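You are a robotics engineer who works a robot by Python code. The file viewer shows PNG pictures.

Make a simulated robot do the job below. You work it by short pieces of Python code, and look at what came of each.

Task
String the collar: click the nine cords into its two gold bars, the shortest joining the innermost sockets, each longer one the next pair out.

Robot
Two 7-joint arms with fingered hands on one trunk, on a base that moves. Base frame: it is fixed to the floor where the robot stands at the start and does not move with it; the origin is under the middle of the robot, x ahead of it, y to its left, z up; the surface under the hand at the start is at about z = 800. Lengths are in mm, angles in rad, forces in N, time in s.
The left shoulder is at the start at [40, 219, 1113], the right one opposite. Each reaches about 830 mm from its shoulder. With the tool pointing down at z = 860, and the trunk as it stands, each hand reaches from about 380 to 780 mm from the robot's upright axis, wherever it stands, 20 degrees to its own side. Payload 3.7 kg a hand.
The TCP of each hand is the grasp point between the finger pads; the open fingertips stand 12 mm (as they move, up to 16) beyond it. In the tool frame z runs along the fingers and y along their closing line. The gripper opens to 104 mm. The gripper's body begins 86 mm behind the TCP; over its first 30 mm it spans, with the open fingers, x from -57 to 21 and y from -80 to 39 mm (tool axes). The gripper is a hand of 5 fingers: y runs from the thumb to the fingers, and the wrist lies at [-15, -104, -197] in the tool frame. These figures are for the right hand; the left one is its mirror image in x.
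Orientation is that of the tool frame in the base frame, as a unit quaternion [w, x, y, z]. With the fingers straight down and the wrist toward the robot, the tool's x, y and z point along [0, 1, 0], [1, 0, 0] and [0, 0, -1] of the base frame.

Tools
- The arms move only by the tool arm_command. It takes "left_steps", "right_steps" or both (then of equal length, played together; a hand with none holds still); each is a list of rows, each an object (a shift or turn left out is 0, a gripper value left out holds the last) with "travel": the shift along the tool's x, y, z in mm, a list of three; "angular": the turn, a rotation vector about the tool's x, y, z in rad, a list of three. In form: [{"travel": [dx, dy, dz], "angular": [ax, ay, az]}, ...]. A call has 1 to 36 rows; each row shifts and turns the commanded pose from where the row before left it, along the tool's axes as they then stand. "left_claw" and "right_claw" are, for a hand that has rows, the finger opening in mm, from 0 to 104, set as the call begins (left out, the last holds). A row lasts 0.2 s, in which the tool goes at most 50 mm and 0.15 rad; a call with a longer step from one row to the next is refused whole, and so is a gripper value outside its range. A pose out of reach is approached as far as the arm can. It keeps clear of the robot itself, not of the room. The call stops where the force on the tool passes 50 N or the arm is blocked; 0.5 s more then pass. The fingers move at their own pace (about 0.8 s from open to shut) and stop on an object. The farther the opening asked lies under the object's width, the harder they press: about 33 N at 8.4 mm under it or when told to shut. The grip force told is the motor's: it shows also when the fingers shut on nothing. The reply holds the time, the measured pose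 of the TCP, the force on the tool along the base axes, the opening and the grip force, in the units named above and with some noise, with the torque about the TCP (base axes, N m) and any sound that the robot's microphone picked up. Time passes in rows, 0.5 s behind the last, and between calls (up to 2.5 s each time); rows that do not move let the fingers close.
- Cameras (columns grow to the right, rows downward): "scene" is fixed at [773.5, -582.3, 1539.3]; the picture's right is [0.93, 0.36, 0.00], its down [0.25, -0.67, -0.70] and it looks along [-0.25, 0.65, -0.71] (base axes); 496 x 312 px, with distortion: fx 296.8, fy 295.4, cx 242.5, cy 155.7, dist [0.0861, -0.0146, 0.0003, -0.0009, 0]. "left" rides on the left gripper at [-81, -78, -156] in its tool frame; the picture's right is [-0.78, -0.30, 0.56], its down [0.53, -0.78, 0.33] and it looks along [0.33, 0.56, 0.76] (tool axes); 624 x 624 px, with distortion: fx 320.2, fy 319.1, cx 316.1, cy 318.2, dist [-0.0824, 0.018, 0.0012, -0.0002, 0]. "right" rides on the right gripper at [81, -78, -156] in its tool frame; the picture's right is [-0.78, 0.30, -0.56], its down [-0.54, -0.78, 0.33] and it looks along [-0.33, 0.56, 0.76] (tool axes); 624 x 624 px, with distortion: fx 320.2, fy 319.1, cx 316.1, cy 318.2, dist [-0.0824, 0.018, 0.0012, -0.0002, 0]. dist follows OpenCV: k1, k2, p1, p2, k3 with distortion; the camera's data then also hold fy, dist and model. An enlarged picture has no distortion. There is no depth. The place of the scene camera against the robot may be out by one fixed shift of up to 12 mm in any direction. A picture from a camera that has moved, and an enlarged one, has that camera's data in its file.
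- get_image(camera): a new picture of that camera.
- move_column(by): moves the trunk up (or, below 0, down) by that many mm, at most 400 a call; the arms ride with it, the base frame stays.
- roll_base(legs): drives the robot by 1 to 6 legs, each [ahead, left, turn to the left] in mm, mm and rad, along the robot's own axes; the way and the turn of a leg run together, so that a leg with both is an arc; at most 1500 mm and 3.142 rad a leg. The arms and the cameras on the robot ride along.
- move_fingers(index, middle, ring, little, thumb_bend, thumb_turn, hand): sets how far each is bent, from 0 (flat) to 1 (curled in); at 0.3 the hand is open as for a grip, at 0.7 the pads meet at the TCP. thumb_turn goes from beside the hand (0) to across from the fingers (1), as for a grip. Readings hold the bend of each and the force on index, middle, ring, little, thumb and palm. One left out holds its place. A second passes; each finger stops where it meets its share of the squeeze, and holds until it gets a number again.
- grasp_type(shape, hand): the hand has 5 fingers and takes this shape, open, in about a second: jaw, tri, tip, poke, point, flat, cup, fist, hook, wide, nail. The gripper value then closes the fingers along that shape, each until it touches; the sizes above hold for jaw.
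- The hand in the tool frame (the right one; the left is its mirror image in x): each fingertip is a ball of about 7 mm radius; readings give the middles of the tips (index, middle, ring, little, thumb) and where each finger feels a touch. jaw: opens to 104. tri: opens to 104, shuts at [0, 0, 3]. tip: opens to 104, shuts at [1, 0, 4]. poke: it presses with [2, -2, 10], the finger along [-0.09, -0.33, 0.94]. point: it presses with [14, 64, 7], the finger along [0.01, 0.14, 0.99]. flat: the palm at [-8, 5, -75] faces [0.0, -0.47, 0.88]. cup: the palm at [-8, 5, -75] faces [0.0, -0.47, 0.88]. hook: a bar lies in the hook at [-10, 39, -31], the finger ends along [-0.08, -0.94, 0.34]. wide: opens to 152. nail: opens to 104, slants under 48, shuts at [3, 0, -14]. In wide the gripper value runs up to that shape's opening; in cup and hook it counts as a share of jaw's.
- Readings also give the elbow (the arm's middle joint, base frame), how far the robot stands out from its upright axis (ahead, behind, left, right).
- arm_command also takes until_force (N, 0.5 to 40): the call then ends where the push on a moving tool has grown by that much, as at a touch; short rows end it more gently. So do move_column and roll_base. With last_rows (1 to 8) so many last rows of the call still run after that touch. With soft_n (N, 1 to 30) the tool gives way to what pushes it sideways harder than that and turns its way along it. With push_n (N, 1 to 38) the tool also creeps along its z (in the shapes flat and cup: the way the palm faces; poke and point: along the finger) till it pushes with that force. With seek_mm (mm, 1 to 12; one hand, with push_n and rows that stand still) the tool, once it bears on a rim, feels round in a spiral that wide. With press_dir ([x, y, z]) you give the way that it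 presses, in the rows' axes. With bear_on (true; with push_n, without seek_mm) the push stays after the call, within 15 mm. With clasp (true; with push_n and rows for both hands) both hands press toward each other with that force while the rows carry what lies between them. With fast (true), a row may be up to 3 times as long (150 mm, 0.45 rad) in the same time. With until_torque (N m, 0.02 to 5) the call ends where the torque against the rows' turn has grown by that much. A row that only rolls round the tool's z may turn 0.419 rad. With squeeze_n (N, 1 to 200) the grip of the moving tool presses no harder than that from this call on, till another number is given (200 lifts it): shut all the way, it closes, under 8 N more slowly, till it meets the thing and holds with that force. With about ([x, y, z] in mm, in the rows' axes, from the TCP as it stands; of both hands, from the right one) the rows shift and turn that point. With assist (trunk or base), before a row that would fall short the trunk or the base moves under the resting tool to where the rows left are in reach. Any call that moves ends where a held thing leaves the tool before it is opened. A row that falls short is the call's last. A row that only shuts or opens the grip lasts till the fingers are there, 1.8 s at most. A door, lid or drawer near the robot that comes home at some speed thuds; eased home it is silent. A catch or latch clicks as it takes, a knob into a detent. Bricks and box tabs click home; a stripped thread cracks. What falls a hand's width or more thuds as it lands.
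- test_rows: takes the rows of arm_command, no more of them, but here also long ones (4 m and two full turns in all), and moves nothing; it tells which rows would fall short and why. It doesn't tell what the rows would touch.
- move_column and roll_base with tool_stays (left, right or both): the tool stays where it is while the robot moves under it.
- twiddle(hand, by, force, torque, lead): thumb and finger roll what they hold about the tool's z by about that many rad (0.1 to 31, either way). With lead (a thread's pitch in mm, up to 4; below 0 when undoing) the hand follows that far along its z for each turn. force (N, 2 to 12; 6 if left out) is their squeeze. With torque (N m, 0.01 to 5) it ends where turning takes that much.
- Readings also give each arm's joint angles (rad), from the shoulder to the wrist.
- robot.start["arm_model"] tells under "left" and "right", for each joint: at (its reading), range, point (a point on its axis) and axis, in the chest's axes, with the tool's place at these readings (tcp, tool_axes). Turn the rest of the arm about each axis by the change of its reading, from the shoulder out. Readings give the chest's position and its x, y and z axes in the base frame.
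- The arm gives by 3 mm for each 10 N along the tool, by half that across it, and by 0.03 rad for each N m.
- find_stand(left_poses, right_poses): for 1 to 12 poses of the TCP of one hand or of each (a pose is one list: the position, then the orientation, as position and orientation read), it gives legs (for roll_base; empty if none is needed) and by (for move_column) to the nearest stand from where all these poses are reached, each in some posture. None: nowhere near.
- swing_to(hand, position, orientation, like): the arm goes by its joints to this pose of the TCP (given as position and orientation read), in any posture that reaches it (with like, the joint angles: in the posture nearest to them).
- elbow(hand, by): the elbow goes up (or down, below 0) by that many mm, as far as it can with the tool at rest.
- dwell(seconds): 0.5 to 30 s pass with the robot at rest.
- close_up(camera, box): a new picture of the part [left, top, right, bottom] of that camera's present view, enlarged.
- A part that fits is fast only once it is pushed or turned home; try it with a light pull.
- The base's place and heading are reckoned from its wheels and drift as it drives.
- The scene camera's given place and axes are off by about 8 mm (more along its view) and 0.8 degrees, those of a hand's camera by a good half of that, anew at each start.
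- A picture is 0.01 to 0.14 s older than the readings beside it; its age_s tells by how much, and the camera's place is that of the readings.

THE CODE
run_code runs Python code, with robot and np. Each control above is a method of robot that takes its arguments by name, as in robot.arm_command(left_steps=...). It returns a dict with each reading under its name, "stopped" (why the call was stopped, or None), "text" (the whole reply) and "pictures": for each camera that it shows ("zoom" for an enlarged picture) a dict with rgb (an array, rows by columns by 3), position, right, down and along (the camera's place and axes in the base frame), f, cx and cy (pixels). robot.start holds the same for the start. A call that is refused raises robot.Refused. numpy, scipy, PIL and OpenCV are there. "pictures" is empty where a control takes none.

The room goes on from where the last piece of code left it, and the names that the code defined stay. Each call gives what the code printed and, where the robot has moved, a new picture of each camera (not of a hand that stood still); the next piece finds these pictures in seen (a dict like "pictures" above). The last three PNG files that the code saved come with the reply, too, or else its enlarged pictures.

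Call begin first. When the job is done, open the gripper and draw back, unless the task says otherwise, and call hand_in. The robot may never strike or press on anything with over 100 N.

Request:
begin()

```text
The code runs in /workdir/runs/start0.
t: 0.0
left_position: [423.7, 351.5, 1091.1]
left_orientation: [0.0, 0.706, 0.708, -0.001]
left_contact_force: [-0.3, 0.9, 0.2]
left_ft_torque: [0.0, 0.02, 0.04]
left_width: 103.6
left_finger_force: 0.1
left_shape: jaw
left_bend: [0.3, 0.3, 0.3, 0.3, 0.3, 0.97]
left_finger forces: [0.1, 0.0, 0.1, 0.0, 0.0, 0.1]
left_fingertips: [[-5.9, 57.6, 2.2], [10.8, 58.8, 4.0], [28.1, 59.7, 0.0], [44.1, 56.8, -18.6], [0.1, -58.2, 2.0]]
left_joint angles: [1.403, 1.283, -0.717, 2.019, 1.408, -1.714, 0.63]
left_elbow: [143.7, 522.9, 1108.4]
right_position: [427.0, -12.0, 1104.6]
right_orientation: [-0.001, 0.707, 0.707, -0.001]
right_contact_force: [0.8, -0.6, 0.3]
right_ft_torque: [-0.02, -0.01, 0.04]
right_width: 103.8
right_finger_force: 0.0
right_shape: jaw
right_bend: [0.3, 0.3, 0.3, 0.3, 0.3, 0.97]
right_finger forces: [0.0, 0.1, 0.0, 0.1, 0.0, 0.0]
right_fingertips: [[6.0, 57.8, 2.2], [-11.2, 58.9, 3.1], [-27.9, 59.3, -0.1], [-43.2, 57.2, -18.7], [-0.2, -59.3, 3.1]]
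right_joint angles: [1.925, 0.356, -1.3, 1.899, -1.784, 1.81, -1.662]
right_elbow: [320.7, -308.3, 1224.8]
trunk travel left (down, up): [-350.0, 121.0]
robot x, y, heading: [0.9, -0.2, 0.0]
stands out: [502.0, 374.0, 595.0, 373.0]
chest position: [1.8, 2.6, 1112.2]
chest axes: [[1.0, 0.0, -0.0015], [0.0, 1.0, -0.0016], [0.0015, 0.0016, 1.0]]
at 0 s; pictures: scene, right, left
```

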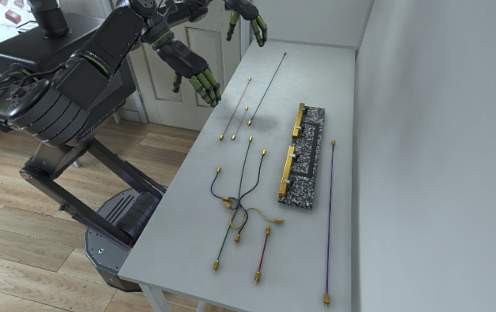

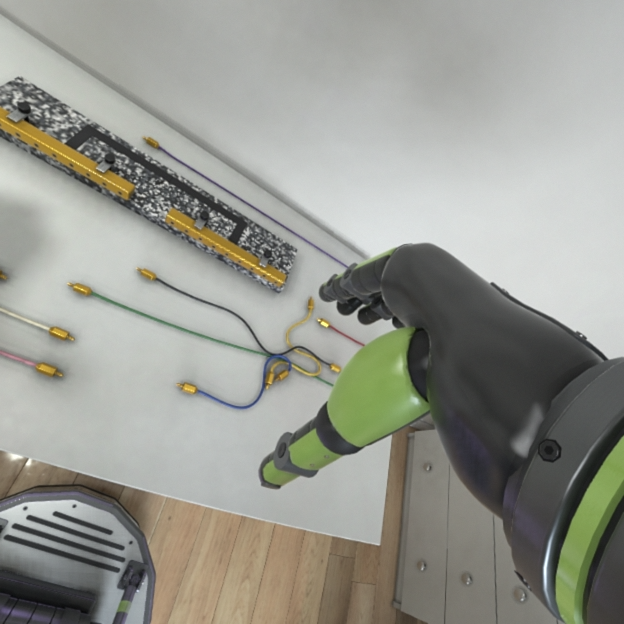

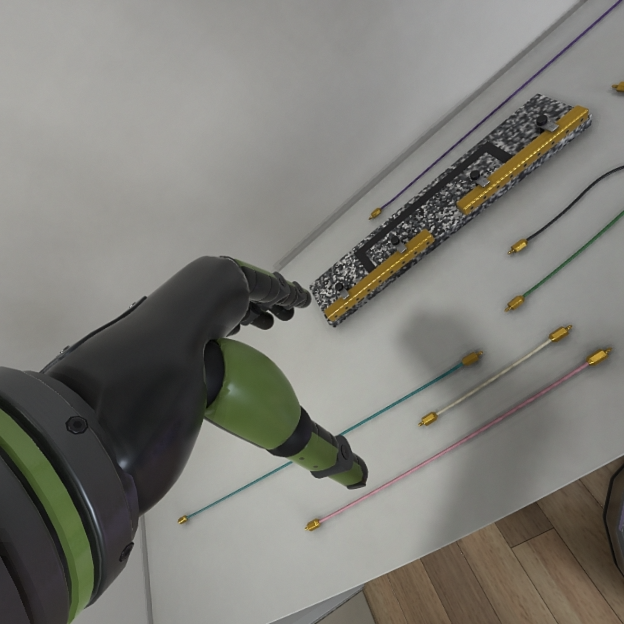

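```python
import numpy as np, cv2, time
from PIL import Image
print(robot.start.keys())
print({k:(v if k!='rgb' else v.shape) for k,v in robot.start['pictures']['right'].items()})
print(robot.start['arm_model'])
def save(p,name):
    Image.fromarray(p['rgb'] if isinstance(p,dict) else p).save(name)
z=robot.close_up(camera='scene',box=[170,30,380,312]); save(z['pictures']['zoom'],'a.png')
print({k:(v if k!='rgb' else v.shape) for k,v in z['pictures']['zoom'].items()})
z=robot.close_up(camera='right',box=[0,60,320,320]); save(z['pictures']['zoom'],'b.png')
z=robot.close_up(camera='right',box=[160,270,380,430]); save(z['pictures']['zoom'],'c.png')
```

```text
dict_keys(['stopped', 'text', 't', 'left_position', 'left_orientation', 'left_contact_force', 'left_ft_torque', 'left_width', 'left_finger_force', 'left_shape', 'left_bend', 'left_finger forces', 'left_fingertips', 'left_joint angles', 'left_elbow', 'right_position', 'right_orientation', 'right_contact_force', 'right_ft_torque', 'right_width', 'right_finger_force', 'right_shape', 'right_bend', 'right_finger forces', 'right_fingertips', 'right_joint angles', 'right_elbow', 'trunk travel left (down, up)', 'robot x, y, heading', 'stands out', 'chest position', 'chest axes', 'pictures', 'arm_model'])
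{'position': array([ 349.5,   70.3, 1260.6]), 'right': array([ 0.2964, -0.7761,  0.5567]), 'down': array([-0.7768, -0.5349, -0.3322]), 'along': array([ 0.5556, -0.3341, -0.7613]), 'f': 320.2, 'cx': 316.1, 'cy': 318.2, 'fy': 319.1, 'dist': array([-0.0824,  0.018 ,  0.0012, -0.0002,  0.    ]), 'model': 'radial', 'age_s': 0.034, 'rgb': (624, 624, 3)}
{'left': {'at': [1.40359, 1.28369, -0.7175, 2.01882, 1.40848, -1.71409, 0.63059], 'range': [[-1.15192, 2.96706], [-0.40143, 2.56563], [-2.56563, 2.56563], [0.03491, 2.51327], [-2.86234, 2.86234], [-2.00713, 2.00713], [-3.00197, 3.00197]], 'point': [[38.4, 148.9, 0.9], [38.4, 217.4, 1.0], [65.0, 308.6, -3.3], [141.9, 517.9, -0.6], [205.1, 478.8, 59.9], [314.9, 362.5, 178.4], [348.1, 362.5, 134.6]], 'axis': [[0.0, -1.0, -0.0016], [0.165, -0.0016, 0.9863], [-0.2794, -0.9591, 0.0452], [0.6041, -0.2122, -0.7681], [-0.5516, 0.5843, -0.5953], [-0.4698, -0.8073, -0.357], [-0.6034, -0.0015, 0.7975]], 'slides': [False, False, False, False, False, False, False], 'tcp': [419.8, 347.8, -18.6], 'tool_axes': [[-0.0004, 1.0, 0.0016], [1.0, 0.0004, 0.0019], [0.0019, 0.0016, -1.0]]}, 'right': {'at': [1.92457, 0.35605, -1.29992, 1.89874, -1.78285, 1.8106, -1.66138], 'range': [[-1.15192, 2.96706], [-0.40143, 2.56563], [-2.56563, 2.56563], [0.03491, 2.51327], [-2.86234, 2.86234], [-2.00713, 2.00713], [-3.00197, 3.00197]], 'point': [[38.4, -152.4, 0.4], [38.4, -220.9, 0.3], [122.0, -254.1, 31.3], [321.6, -313.6, 110.9], [332.8, -223.8, 142.4], [318.2, -31.3, 191.1], [351.4, -31.2, 147.2]], 'axis': [[0.0, -1.0, -0.0016], [0.3478, 0.0015, -0.9376], [0.8788, -0.349, 0.3254], [-0.4226, -0.2522, 0.8705], [-0.0731, 0.9668, 0.2447], [-0.7942, 0.0919, -0.6007], [0.6034, 0.0018, -0.7975]], 'slides': [False, False, False, False, False, False, False], 'tcp': [423.0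, -15.8, -5.9], 'tool_axes': [[0.0001, 1.0, 0.0023], [1.0, -0.0001, 0.0019], [0.0019, 0.0023, -1.0]]}}
{'position': array([ 773.5, -582.3, 1539.3]), 'right': array([0.9342, 0.3568, 0.    ]), 'down': array([ 0.2548, -0.6672, -0.7   ]), 'along': array([-0.2498,  0.6539, -0.7142]), 'f': 332.8, 'cx': 220.1, 'cy': 139.4, 'age_s': 0.032, 'rgb': (312, 496, 3)}
at 0 s; pictures: a.png, b.png, c.png
```

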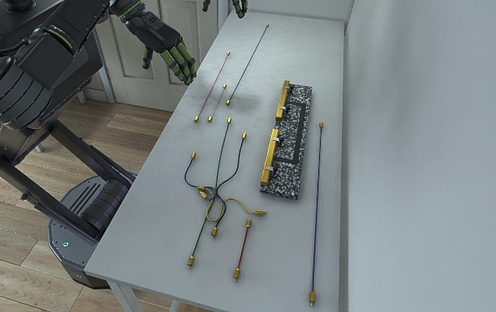

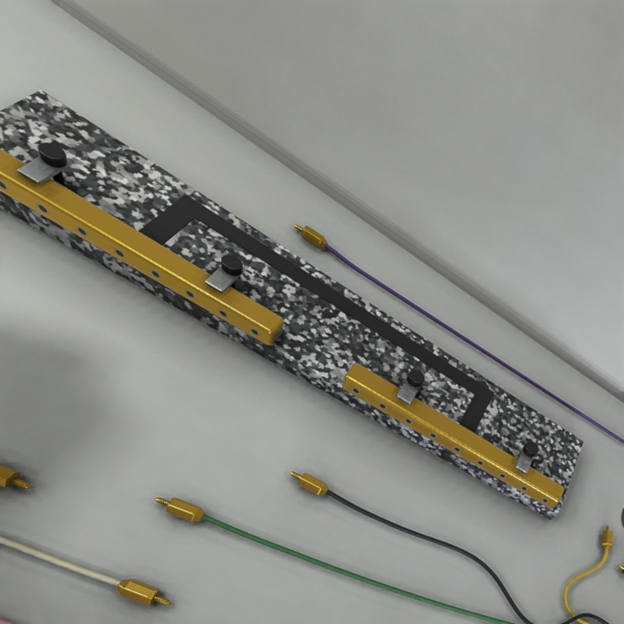

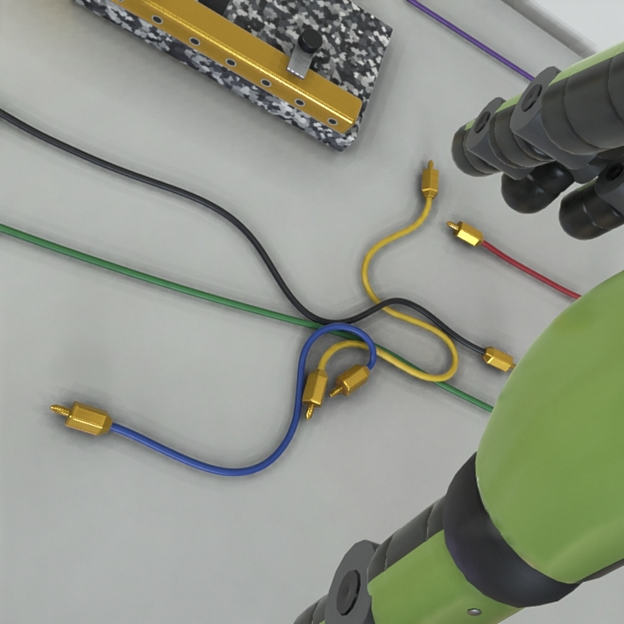

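```python
from scipy.spatial.transform import Rotation as Rot
def proj(p,P):
    P=np.asarray(P,float); d=P-p['position']
    x=d@p['right']; y=d@p['down']; z=d@p['along']
    x=x/z;y=y/z
    if 'dist' in p and p['dist'] is not None:
        k1,k2,p1,p2,k3=p['dist']; r2=x*x+y*y
        s=1+k1*r2+k2*r2*r2+k3*r2**3
        x,y=x*s+2*p1*x*y+p2*(r2+2*x*x), y*s+p1*(r2+2*y*y)+2*p2*x*y
    return np.stack([p['f']*x+p['cx'],p.get('fy',p['f'])*y+p['cy']],-1)
def ray(p,uv):
    uv=np.asarray(uv,float)
    x=(uv[...,0]-p['cx'])/p['f']; y=(uv[...,1]-p['cy'])/p.get('fy',p['f'])
    if 'dist' in p and p['dist'] is not None:
        k1,k2,p1,p2,k3=p['dist']; x0,y0=x,y
        for i in range(20):
            r2=x*x+y*y; s=1+k1*r2+k2*r2*r2+k3*r2**3
            x,y=(x0-2*p1*x*y-p2*(r2+2*x*x))/s,(y0-p1*(r2+2*y*y)-2*p2*x*y)/s
    d=x[...,None]*p['right']+y[...,None]*p['down']+p['along']
    return d/np.linalg.norm(d,axis=-1,keepdims=True)
def onz(p,uv,z):
    d=ray(p,uv); t=(z-p['position'][2])/d[...,2]
    return p['position']+d*t[...,None]
def tri(obs):
    A=np.zeros((3,3));b=np.zeros(3)
    for p,uv in obs:
        d=ray(p,uv);M=np.eye(3)-np.outer(d,d);A+=M;b+=M@p['position']
    X=np.linalg.solve(A,b)
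    return X,[float(np.linalg.norm(np.cross(ray(p,uv),X-p['position']))) for p,uv in obs]
def ortho(p,x0,x1,y0,y1,z=803,s=1.0,grid=50):
    # up = +x, left = +y
    xs=np.arange(x1,x0,-1/s); ys=np.arange(y1,y0,-1/s)
    X,Y=np.meshgrid(xs,ys,indexing='ij'); P=np.stack([X,Y,np.full_like(X,z)],-1)
    uv=proj(p,P).astype(np.float32)
    d=P-p['position']; zz=d@p['along']
    bad=(zz<=0)|(np.hypot(d@p['right'],d@p['down'])>2.0*zz)
    uv[bad]=-10
    im=cv2.remap(np.ascontiguousarray(p['rgb']),uv[...,0],uv[...,1],cv2.INTER_CUBIC)
    if grid:
        ov=im.copy()
        for x in range(int(np.ceil(x0/grid)*grid),int(x1)+1,grid):
            r=int(round((x1-x)*s)); cv2.line(ov,(0,r),(im.shape[1],r),(0,255,255),1)
        for y in range(int(np.ceil(y0/grid)*grid),int(y1)+1,grid):
            c=int(round((y1-y)*s)); cv2.line(ov,(c,0),(c,im.shape[0]),(0,255,255),1)
        im=cv2.addWeighted(im,0.8,ov,0.2,0)
        for x in range(int(np.ceil(x0/grid)*grid),int(x1)+1,grid):
            cv2.putText(im,str(x),(2,int((x1-x)*s)-2),0,0.38,(255,0,0),1)
        for y in range(int(np.ceil(y0/grid)*grid),int(y1)+1,grid):
            cv2.putText(im,str(y),(int((y1-y)*s)+2,im.shape[0]-4),0,0.38,(255,0,0),1)
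    return im
S0=robot.start['pictures']
for c,n in (('scene','a'),('right','b'),('left','c')):
    save(ortho(S0[c],250,850,-500,900,s=1.0),n+'.png')
```

```text
at 0 s; pictures: a.png, b.png, c.png
```

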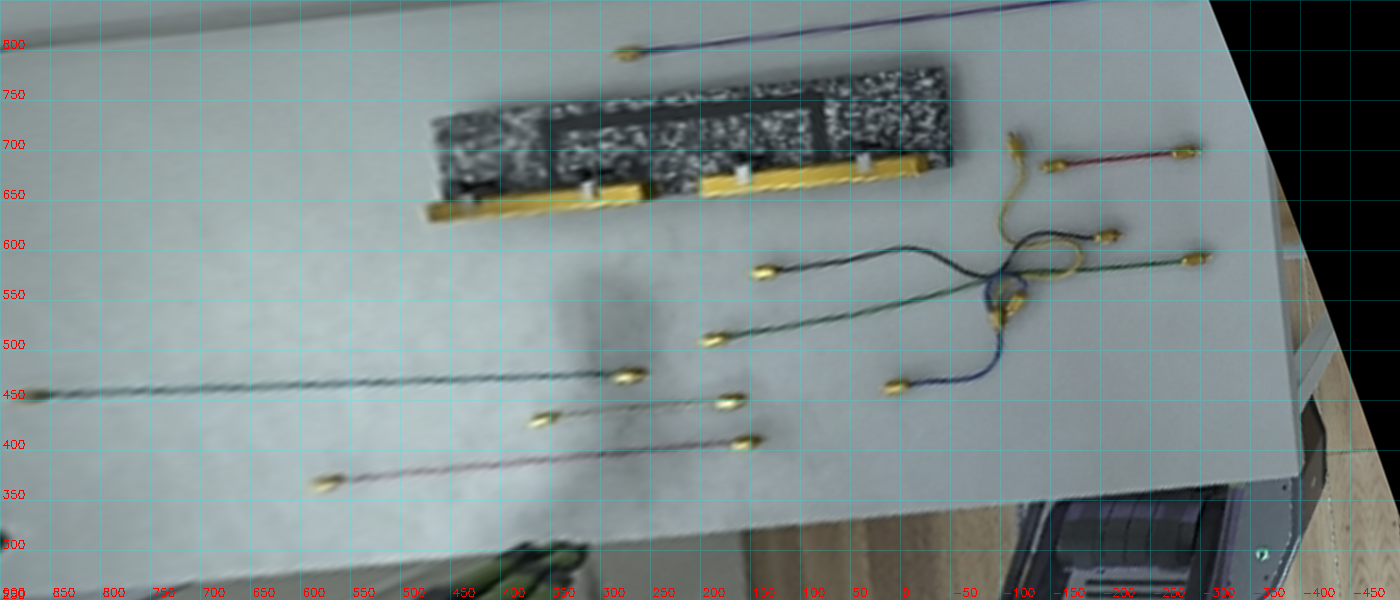

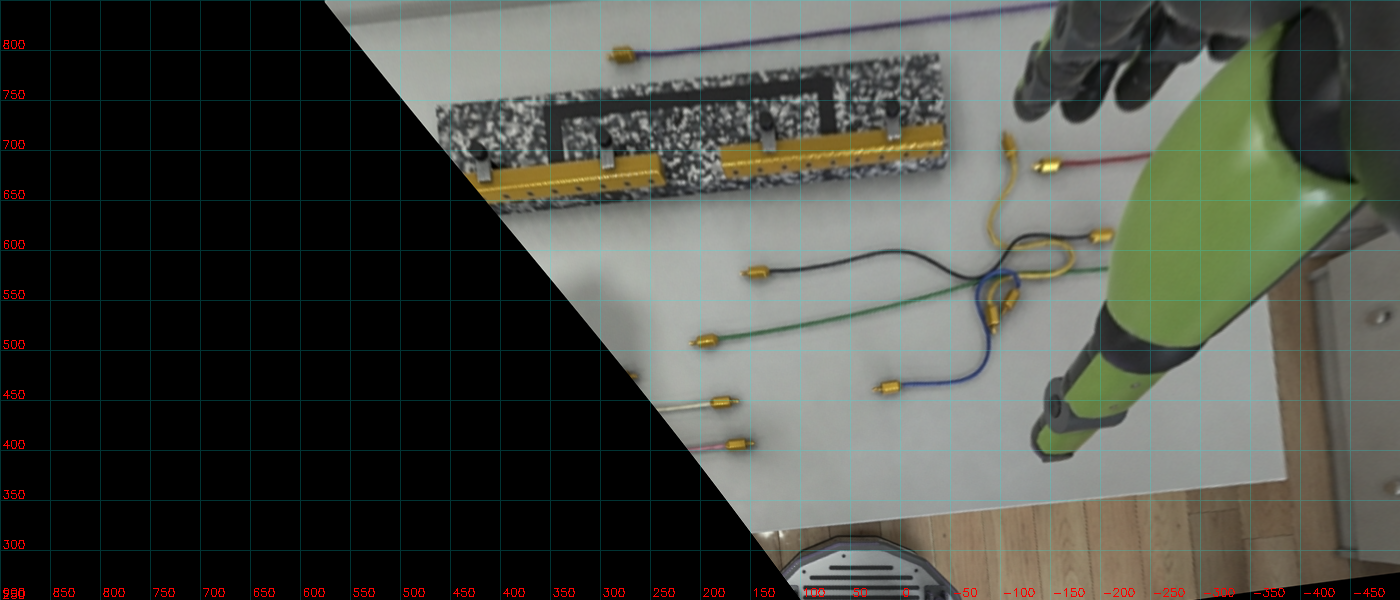

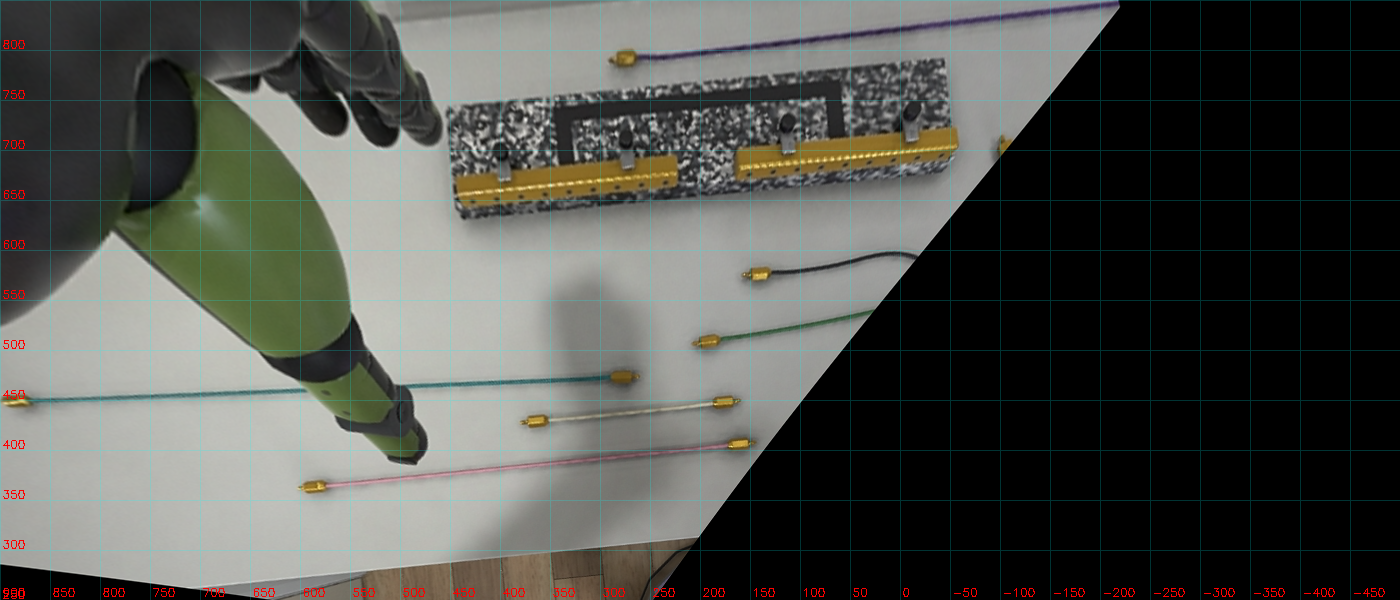

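```python
def zoom(cam,box,name=None):
    p=robot.close_up(camera=cam,box=[int(round(b)) for b in box])['pictures']['zoom']
    if name: save(p,name)
    return p
zoom('left',[520,300,624,404],'a.png')
zoom('left',[390,150,510,270],'b.png')
zoom('right',[60,120,190,250],'c.png')
print(onz(S0['scene'],[[326,298],[333,143]],806))
```

```text
[[ 862.70342    -274.32599543  806.        ]
 [ 797.26042424  264.7173366   806.        ]]
at 0 s; pictures: a.png, b.png, c.png
```

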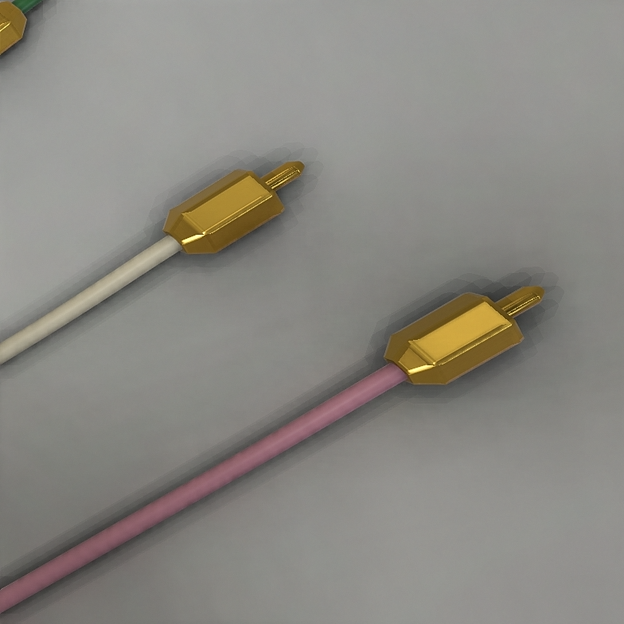

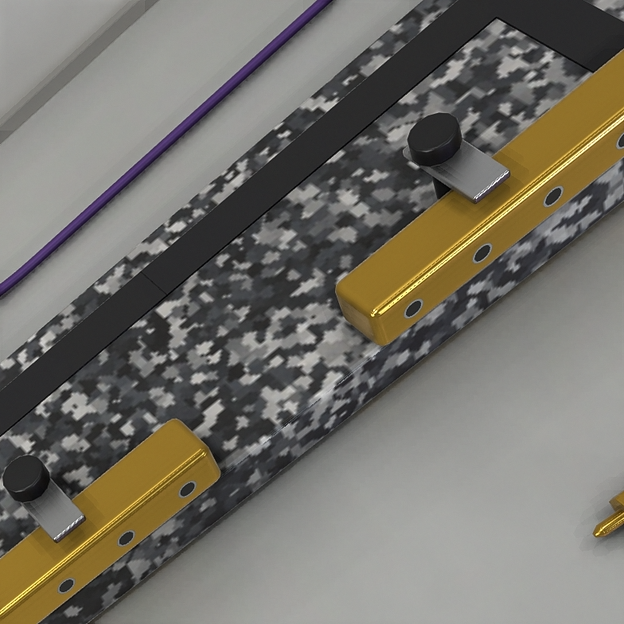

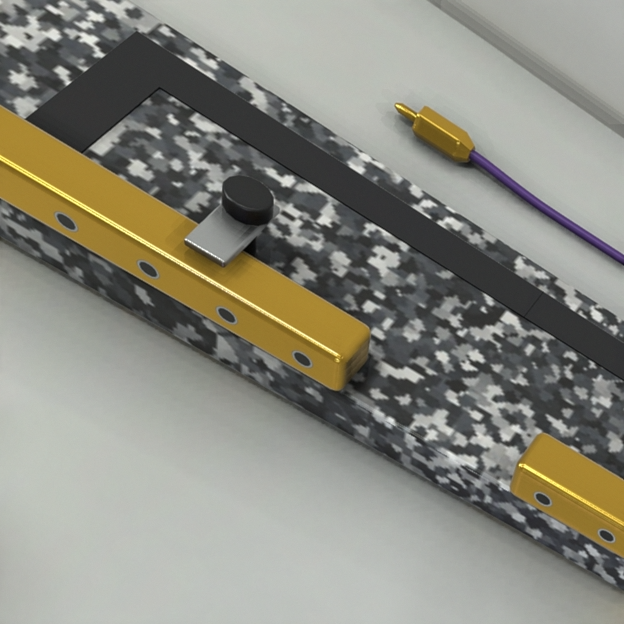

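```python
np.set_printoptions(precision=2,suppress=True,linewidth=160)
pl=zoom('left',[390,150,510,270]); pr=zoom('right',[60,120,190,250])
for a,b in [((187,489),(302,358)),((126,539),(226,315)),((66,586),(148,269)),((413,308),(542,499)),((482,253),(606,536)),((376,316),(520,465)),((205,452),(338,363))]:
    print(tri([(pl,a),(pr,b)]))
for sh in ['tip','nail','tri']:
    r=robot.grasp_type(shape=sh,hand='right'); print(sh,r['right_fingertips'],r['right_bend'],r['right_width'])
    for w in (30,12):
        r=robot.arm_command(right_steps=[{}]*5,right_claw=w); print(w,r['right_fingertips'],r['right_bend'],r['right_width'])
    pR=robot.get_image(camera='right')['pictures']['right']; 
    z=zoom('right',[250,180,520,450]); z2=zoom('scene',[150,30,260,130])
    im=np.zeros((624,624+496,3),np.uint8); im[:,:624]=z['rgb']; im[:312,624:]=z2['rgb']; save(im,sh+'.png')
print(r['text'])
```

```text
(array([647.76, 237.01, 831.42]), [1.3031796172190708, 1.3031796172190089])
(array([645.18, 259.67, 831.26]), [1.2426687459716923, 1.2426687459715708])
(array([642.94, 282.18, 831.55]), [1.1673829736986714, 1.1673829736987607])
(array([656.65, 158.22, 829.92]), [1.2244743081565714, 1.2244743081565113])
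(array([659.62, 135.37, 829.05]), [1.327768780110906, 1.3277687801108717])
(array([656.88, 168.51, 837.73]), [1.8243915556172186, 1.8243915556172348])
(array([650.53, 227.2 , 837.38]), [0.8467876711344448, 0.8467876711343318])
tip [[0.6, 58.4, 2.4], [-9.0, -3.6, -43.2], [-24.8, -7.8, -50.5], [-35.8, -10.1, -54.9], [-0.2, -59.3, 3.1]] [0.31, 0.9, 0.92, 0.92, 0.3, 0.97] 103.2
30 [[0.0, 22.8, 4.9], [-9.4, -4.1, -46.7], [-24.5, -7.0, -55.9], [-36.7, -8.3, -60.7], [-0.3, -23.3, 3.1]] [0.58, 0.93, 0.95, 0.96, 0.59, 1.0] 27.7
12 [[1.5, 13.2, 4.2], [-9.4, -4.1, -46.7], [-24.5, -7.0, -55.9], [-36.5, -8.3, -61.7], [-0.3, -14.7, 3.8]] [0.65, 0.93, 0.95, 0.96, 0.65, 1.0] 13.4
nail [[0.8, 58.6, 1.8], [-9.4, -4.1, -46.7], [-24.5, -7.0, -55.9], [-36.5, -8.3, -61.7], [0.8, -58.6, 1.5]] [0.31, 0.93, 0.95, 0.96, 0.33, 0.97] 97.7
30 [[2.0, 22.1, -13.9], [-9.4, -4.1, -46.7], [-25.7, -7.2, -56.3], [-36.2, -7.7, -62.1], [2.2, -23.2, -14.9]] [0.7, 0.93, 0.95, 0.96, 0.5, 1.0] 30.5
12 [[2.7, 13.2, -14.1], [-9.4, -4.1, -46.7], [-25.3, -7.4, -54.8], [-36.3, -8.5, -60.6], [3.6, -13.6, -14.9]] [0.74, 0.93, 0.95, 0.96, 0.5, 1.0] 12.1
tri [[7.2, 55.9, 3.8], [-9.5, 54.8, 3.9], [-25.3, -7.4, -54.8], [-36.3, -8.5, -60.6], [1.2, -58.8, 2.5]] [0.32, 0.33, 0.95, 0.96, 0.34, 0.97] 95.4
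30 [[9.0, 22.9, 3.9], [-8.7, 21.8, 4.5], [-25.3, -7.4, -54.8], [-35.1, -7.6, -62.0], [-0.4, -21.9, 3.0]] [0.58, 0.59, 0.95, 0.96, 0.59, 1.0] 29.0
12 [[9.1, 12.9, 3.1], [-8.9, 13.2, 3.4], [-25.3, -7.4, -54.8], [-36.0, -8.0, -61.3], [0.3, -13.6, 3.4]] [0.65, 0.65, 0.95, 0.96, 0.66, 1.0] 9.7
t: 16.3
left_position: [423.5, 351.8, 1091.4]
left_orientation: [0.0, 0.706, 0.708, -0.001]
left_contact_force: [-0.3, -0.4, 0.3]
left_mean force: [0.06, 0.16, -0.04]
left_ft_torque: [0.02, 0.04, -0.01]
left_width: 103.6
left_finger_force: 0.0
left_shape: jaw
left_bend: [0.3, 0.3, 0.3, 0.3, 0.3, 0.97]
left_finger forces: [0.1, 0.0, 0.1, 0.0, 0.1, 0.0]
left_fingertips: [[-5.9, 57.6, 2.2], [10.8, 58.8, 4.0], [28.1, 59.7, 0.0], [44.1, 56.8, -18.6], [0.1, -58.2, 2.0]]
left_joint angles: [1.403, 1.285, -0.717, 2.018, 1.41, -1.716, 0.63]
left_elbow: [143.1, 517.9, 1113.5]
right_position: [426.6, -14.0, 1104.5]
right_orientation: [0.0, 0.707, 0.707, -0.001]
right_contact_force: [0.9, 0.0, -0.8]
right_mean force: [-0.17, -0.1, 0.01]
right_ft_torque: [-0.01, -0.01, 0.02]
right_width: 9.7
right_finger_force: 0.1
right_shape: tri
right_bend: [0.65, 0.65, 0.95, 0.96, 0.66, 1.0]
right_finger forces: [0.0, 0.0, 0.1, 0.0, 0.0, 0.0]
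right_fingertips: [[9.1, 12.9, 3.1], [-8.9, 13.2, 3.4], [-25.3, -7.4, -54.8], [-36.0, -8.0, -61.3], [0.3, -13.6, 3.4]]
right_joint angles: [1.927, 0.358, -1.297, 1.901, -1.778, 1.813, -1.662]
right_elbow: [327.5, -313.4, 1225.6]
right joints allow a turn about the tool's z of: [1.92, -1.047]
trunk travel left (down, up): [-350.0, 121.0]
robot x, y, heading: [0.9, -0.2, 0.0]
stands out: [499.0, 374.0, 595.0, 374.0]
chest position: [1.8, 2.6, 1112.2]
chest axes: [[1.0, 0.0, -0.0014], [0.0, 1.0, -0.0016], [0.0014, 0.0016, 1.0]]
at 16 s; pictures: scene, right, tip.png, nail.png, tri.png
```

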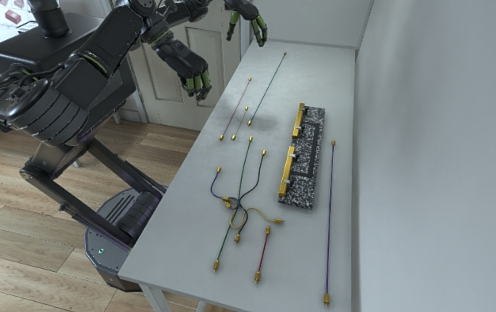

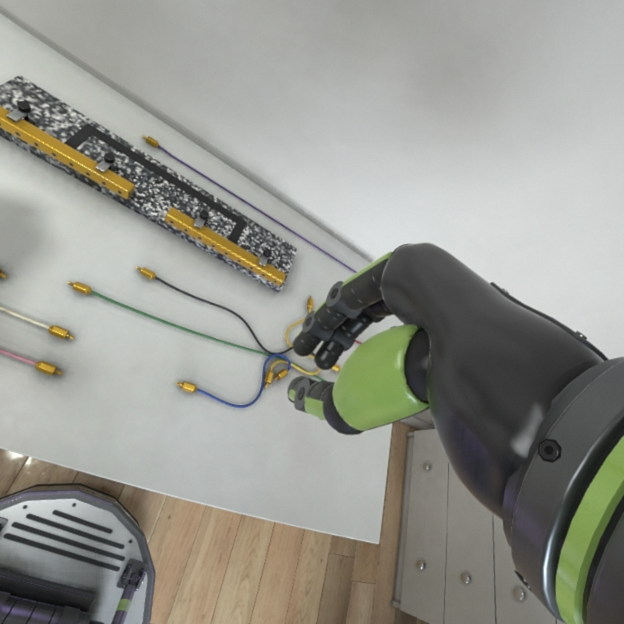

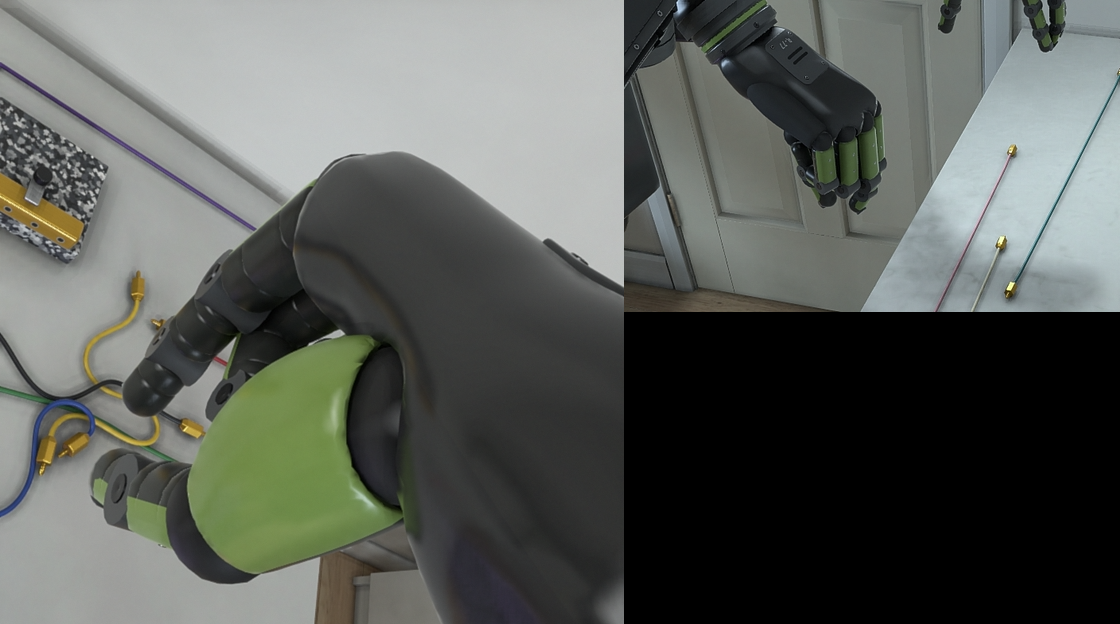

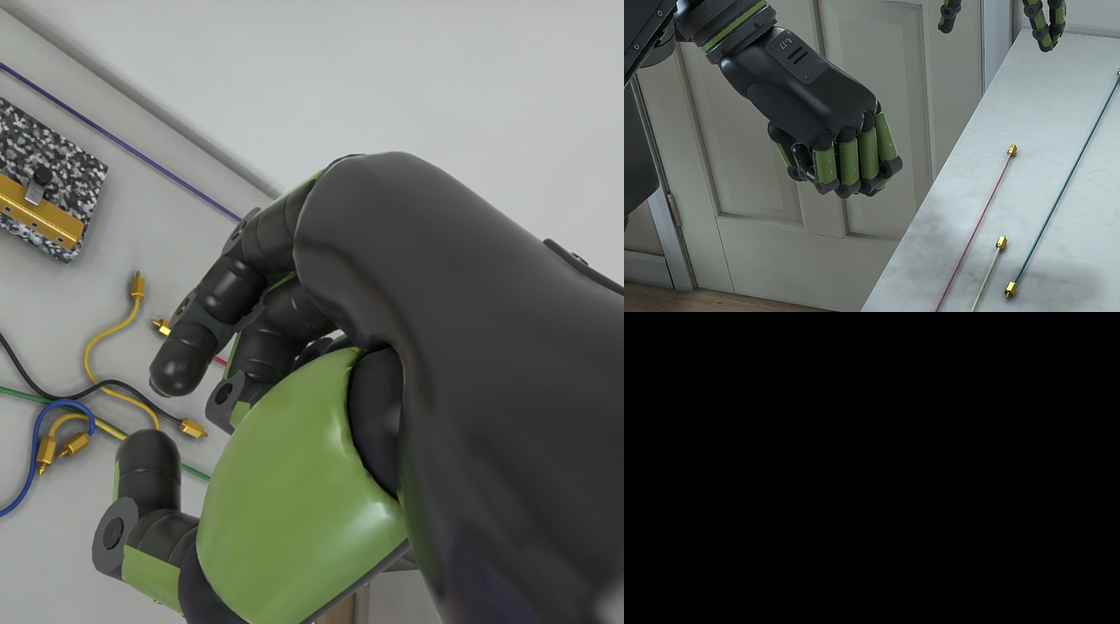

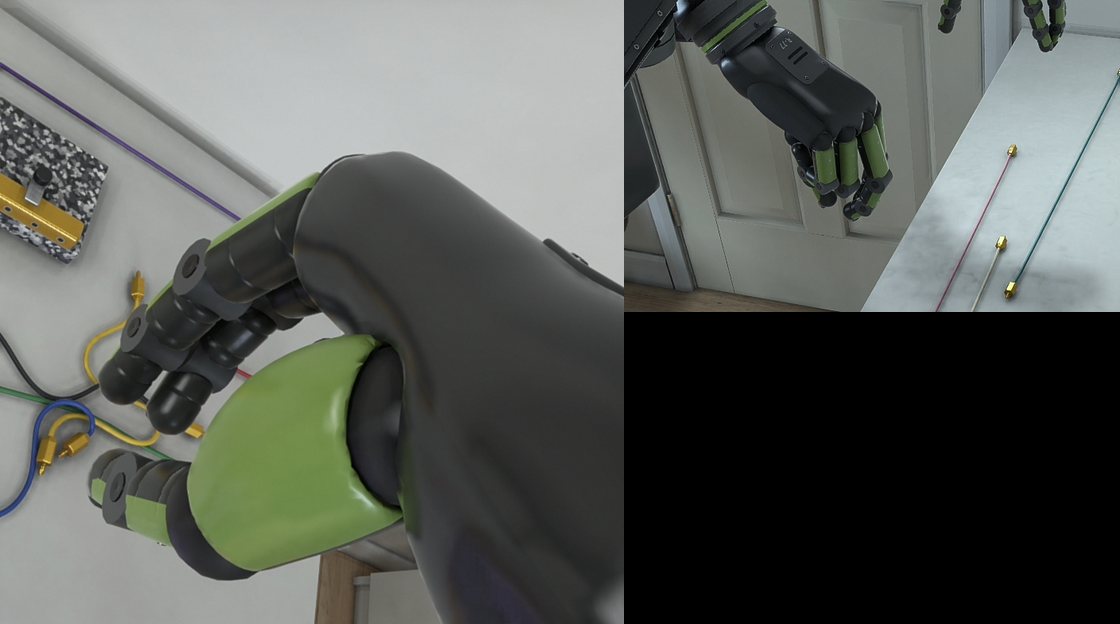

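```python
ST={'r':None}
def upd(r):
    ST['r']=r; return r
def q2R(q): return Rot.from_quat([q[1],q[2],q[3],q[0]]).as_matrix()
def R2q(R):
    q=Rot.from_matrix(R).as_quat(); return [float(q[3]),float(q[0]),float(q[1]),float(q[2])]
g=robot.get_image(camera='right'); print(g.keys()); print(g['text'])
for i in range(6):
    g=robot.get_image(camera='right'); p=g['pictures']['right']
    print(g.get('right_position'),g.get('right_orientation'),p['position'],p['right'].tolist(),p['along'].tolist())
for i in range(4):
    r=robot.arm_command(right_steps=[{}]); print(r['t'],r['right_position'],r['right_orientation'],r['pictures'].keys())
```

```text
dict_keys(['stopped', 'text', 'taken', 'pictures'])
taken
None None [ 347.2   68.  1261. ] [0.2983, -0.7752, 0.5569] [0.5528, -0.3352, -0.7628]
None None [ 347.2   68.  1261. ] [0.2983, -0.7752, 0.5569] [0.5528, -0.3352, -0.7628]
None None [ 347.2   68.  1261. ] [0.2983, -0.7752, 0.5569] [0.5528, -0.3352, -0.7628]
None None [ 347.2   68.  1261. ] [0.2983, -0.7752, 0.5569] [0.5528, -0.3352, -0.7628]
None None [ 347.2   68.  1261. ] [0.2983, -0.7752, 0.5569] [0.5528, -0.3352, -0.7628]
None None [ 347.2   68.  1261. ] [0.2983, -0.7752, 0.5569] [0.5528, -0.3352, -0.7628]
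16.6 [426.6, -14.0, 1104.5] [0.0, 0.707, 0.707, -0.001] dict_keys([])
16.9 [426.6, -14.0, 1104.5] [0.0, 0.707, 0.707, -0.001] dict_keys([])
17.2 [426.6, -14.0, 1104.5] [0.0, 0.707, 0.707, -0.001] dict_keys([])
17.5 [426.6, -14.0, 1104.5] [0.0, 0.707, 0.707, -0.001] dict_keys([])
at 18 s; pictures: scene
```

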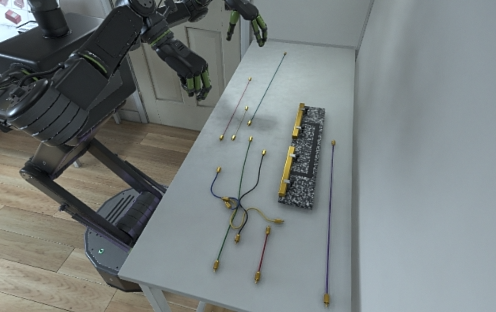

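```python
upd(r)
def Rz(a): return Rot.from_rotvec([0,0,a]).as_matrix()
def Rx(a): return Rot.from_rotvec([a,0,0]).as_matrix()
def Ry(a): return Rot.from_rotvec([0,a,0]).as_matrix()
R0=np.array([[0,1,0],[1,0,0],[0,0,-1.]])
D=np.pi/180
def Rdown(yaw): return Rz(yaw*D)@R0
def pose(h):
    r=ST['r']; return np.array(r[h+'_position'],float),q2R(r[h+'_orientation'])
def rows_between(P0,Ra,P1,Rb,step=30,astep=0.1,n=None):
    rv=Rot.from_matrix(Ra.T@Rb).as_rotvec(); d=np.asarray(P1,float)-P0
    if n is None: n=max(1,int(np.ceil(np.linalg.norm(d)/step)),int(np.ceil(np.linalg.norm(rv)/astep)))
    rows=[];Rc=Ra.copy(); dR=Rot.from_rotvec(rv/n).as_matrix()
    for i in range(n):
        rows.append({'travel':(Rc.T@d/n).tolist(),'angular':(rv/n).tolist()}); Rc=Rc@dR
    return rows
def cmd(h,rows,claw=None,**kw):
    a={h+'_steps':rows}
    if claw is not None: a[h+'_claw']=float(claw)
    return upd(robot.arm_command(**a,**kw))
def go(h,P=None,R=None,step=30,astep=0.1,claw=None,fix=1,quiet=False,**kw):
    P0,Ra=pose(h)
    P=P0 if P is None else np.asarray(P,float); R=Ra if R is None else R
    rows=rows_between(P0,Ra,P,R,step,astep)
    while rows:
        r=cmd(h,rows[:36],claw,**kw); rows=rows[36:]
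        if r['stopped']: print('STOPPED',r['stopped']); return r
    for i in range(fix+1):
        P0,Ra=pose(h); e=np.linalg.norm(P-P0); ea=Rot.from_matrix(Ra.T@R).magnitude()
        if i==fix or (e<0.4 and ea<0.004) or e>15: break
        r=cmd(h,rows_between(P0,Ra,P,R)+[{}],**kw)
        if r['stopped']: print('STOPPED',r['stopped']); return r
    if e>3 or ea>0.03 : print('go',h,'err %.1f mm %.3f rad'%(e,ea), r['text'][:200].split('\n')[0])
    return r
def test(h,P,R):
    P0,Ra=pose(h); rows=rows_between(P0,Ra,P,R,45,0.14)
    if len(rows)>36: rows=rows_between(P0,Ra,P,R,n=36)
    return robot.test_rows(**{h+'_steps':rows})
def Rins(h,nyaw,roll,tilt):
    # pin points along nyaw (deg); little-finger side leads; index side rolled up by roll; hand tilted back by tilt
    s=1 if h=='right' else -1
    return Rz(nyaw*D)@Rx(s*roll*D)@Ry(-tilt*D)@Rdown(s*90)
for h,P in (('right',[645,100,830]),('left',[625,300,830])):
    for roll,tilt in ((0,0),(0,25),(40,0),(40,25)):
        R=Rins(h,6,roll,tilt); w=R@np.array([-15*(1 if h=='right' else -1),-104,-197])
        fs=robot.find_stand(**{h+'_poses':[P+R2q(R)]})
        print(h,roll,tilt,w,fs['text'])
print(test('right',[645,100,900],Rins('right',6,40,25))['text'])
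```

```text
right 0 0 [  25.79 -101.86  197.  ] legs: [[150.0, 0.0, 0.0], [0.0, 0.0, 0.262]]
by: 0.0
right 0 25 [ -58.41 -110.71  184.88] legs: [[150.0, 0.0, 0.0]]
by: 0.0
right 40 0 [  36.48 -203.6    84.06] legs: [[150.0, 0.0, 0.0], [0.0, 0.0, 0.262]]
by: 0.0
right 40 25 [ -48.53 -204.7    74.78] legs: [[150.0, 0.0, 0.0]]
by: 0.0
left 0 0 [  4.05 105.   197.  ] legs: [[150.0, 0.0, 0.0]]
by: 0.0
left 0 25 [-80.15  96.15 184.88] legs: [[75.0, 0.0, 0.0]]
by: 0.0
left 40 0 [ -6.65 206.74  84.06] legs: [[150.0, 75.0, 0.0]]
by: -100.0
left 40 25 [-90.03 190.14  74.78] legs: [[150.0, 0.0, 0.0]]
by: 0.0
every row is in reach
right fingertips at the last pose, as now bent (base frame): [[636.0, 115.0, 904.0], [653.0, 112.0, 910.0], [648.0, 57.0, 943.0], [656.0, 50.0, 950.0], [646.0, 92.0, 890.0]]
at 18 s; pictures: scene
```

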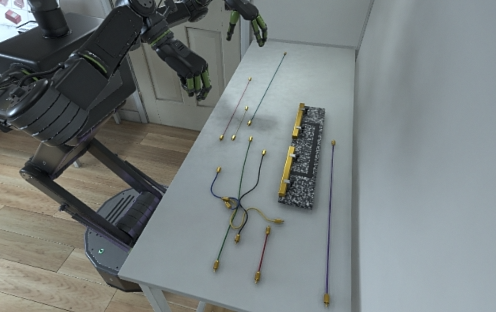

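```python
a=zoom('scene',[0,0,260,312])
save(cv2.resize(a['rgb'],None,fx=2,fy=2,interpolation=cv2.INTER_CUBIC),'a.png')
zoom('right',[0,400,260,624],'b.png')
```

```text
at 18 s; pictures: a.png, b.png
```

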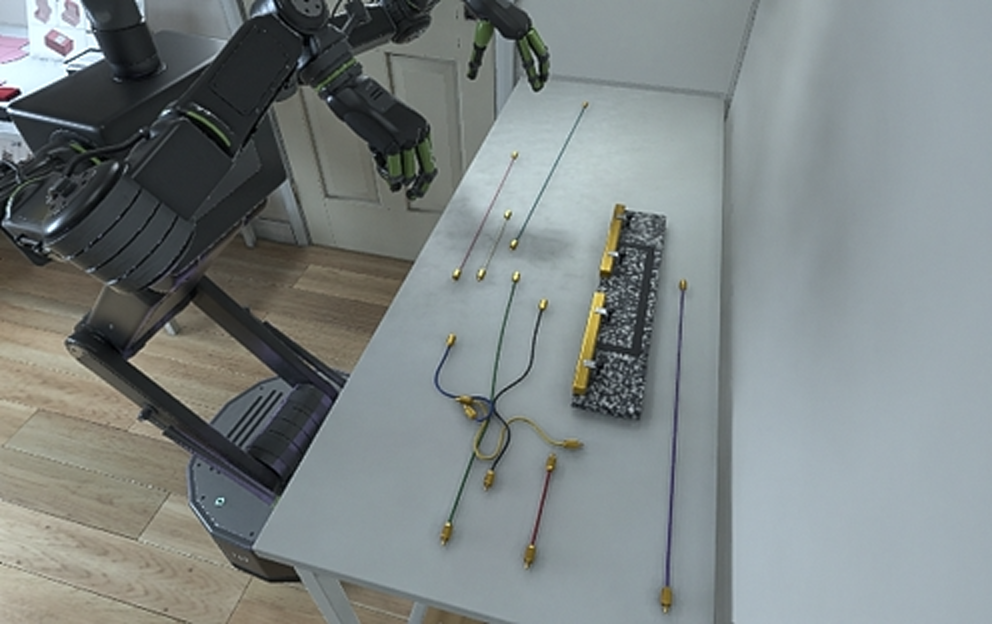

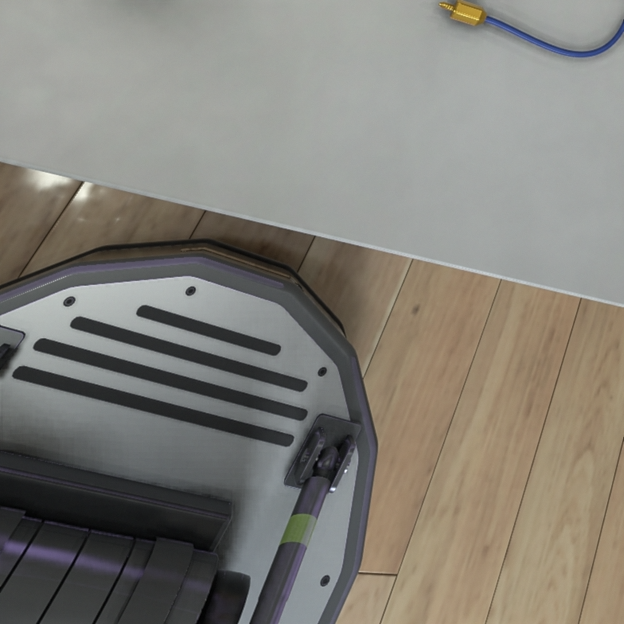

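```python
sA=zoom('scene',[0,30,200,200])
r=upd(robot.roll_base(legs=[[60,135,0],[0,0,6*D]])); print(r['text'])
sB=zoom('scene',[0,30,200,200])
save(cv2.resize(sA['rgb'],None,fx=2,fy=2,interpolation=cv2.INTER_CUBIC),'a.png')
save(cv2.resize(sB['rgb'],None,fx=2,fy=2,interpolation=cv2.INTER_CUBIC),'b.png')
```

```text
t: 20.0
left_position: [445.4, 532.9, 1091.0]
left_orientation: [0.001, 0.667, 0.745, -0.003]
left_contact_force: [0.0, -0.3, -0.6]
left_ft_torque: [0.0, 0.0, 0.0]
left_width: 103.6
left_finger_force: 0.1
left_shape: jaw
left_bend: [0.3, 0.3, 0.3, 0.3, 0.3, 0.97]
left_finger forces: [0.1, 0.1, 0.0, 0.0, 0.0, 0.0]
left_fingertips: [[-5.9, 57.6, 2.2], [10.8, 58.8, 4.0], [28.1, 59.7, 0.0], [44.1, 56.8, -18.6], [0.1, -58.2, 2.0]]
left_joint angles: [1.403, 1.285, -0.717, 2.018, 1.41, -1.714, 0.63]
left_elbow: [150.9, 668.0, 1110.9]
right_position: [485.8, 171.1, 1105.6]
right_orientation: [0.001, 0.668, 0.744, -0.001]
right_contact_force: [0.0, 0.0, 0.3]
right_ft_torque: [-0.03, 0.0, 0.01]
right_width: 9.7
right_finger_force: 0.0
right_shape: tri
right_bend: [0.65, 0.65, 0.95, 0.96, 0.66, 1.0]
right_finger forces: [0.1, 0.0, 0.0, 0.0, 0.0, 0.0]
right_fingertips: [[9.1, 12.9, 3.1], [-8.9, 13.2, 3.4], [-25.3, -7.4, -54.8], [-36.0, -8.0, -61.3], [0.3, -13.6, 3.4]]
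right_joint angles: [1.927, 0.358, -1.299, 1.901, -1.778, 1.813, -1.662]
right_elbow: [414.0, -137.4, 1225.9]
trunk travel left (down, up): [-350.0, 121.0]
robot x, y, heading: [63.2, 136.6, 0.107]
stands out: [499.0, 374.0, 596.0, 373.0]
chest position: [64.3, 140.6, 1111.7]
chest axes: [[0.9943, 0.1065, -0.0014], [-0.1065, 0.9943, -0.0021], [0.0012, 0.0022, 1.0]]
at 20 s; pictures: scene, right, left, a.png, b.png
```

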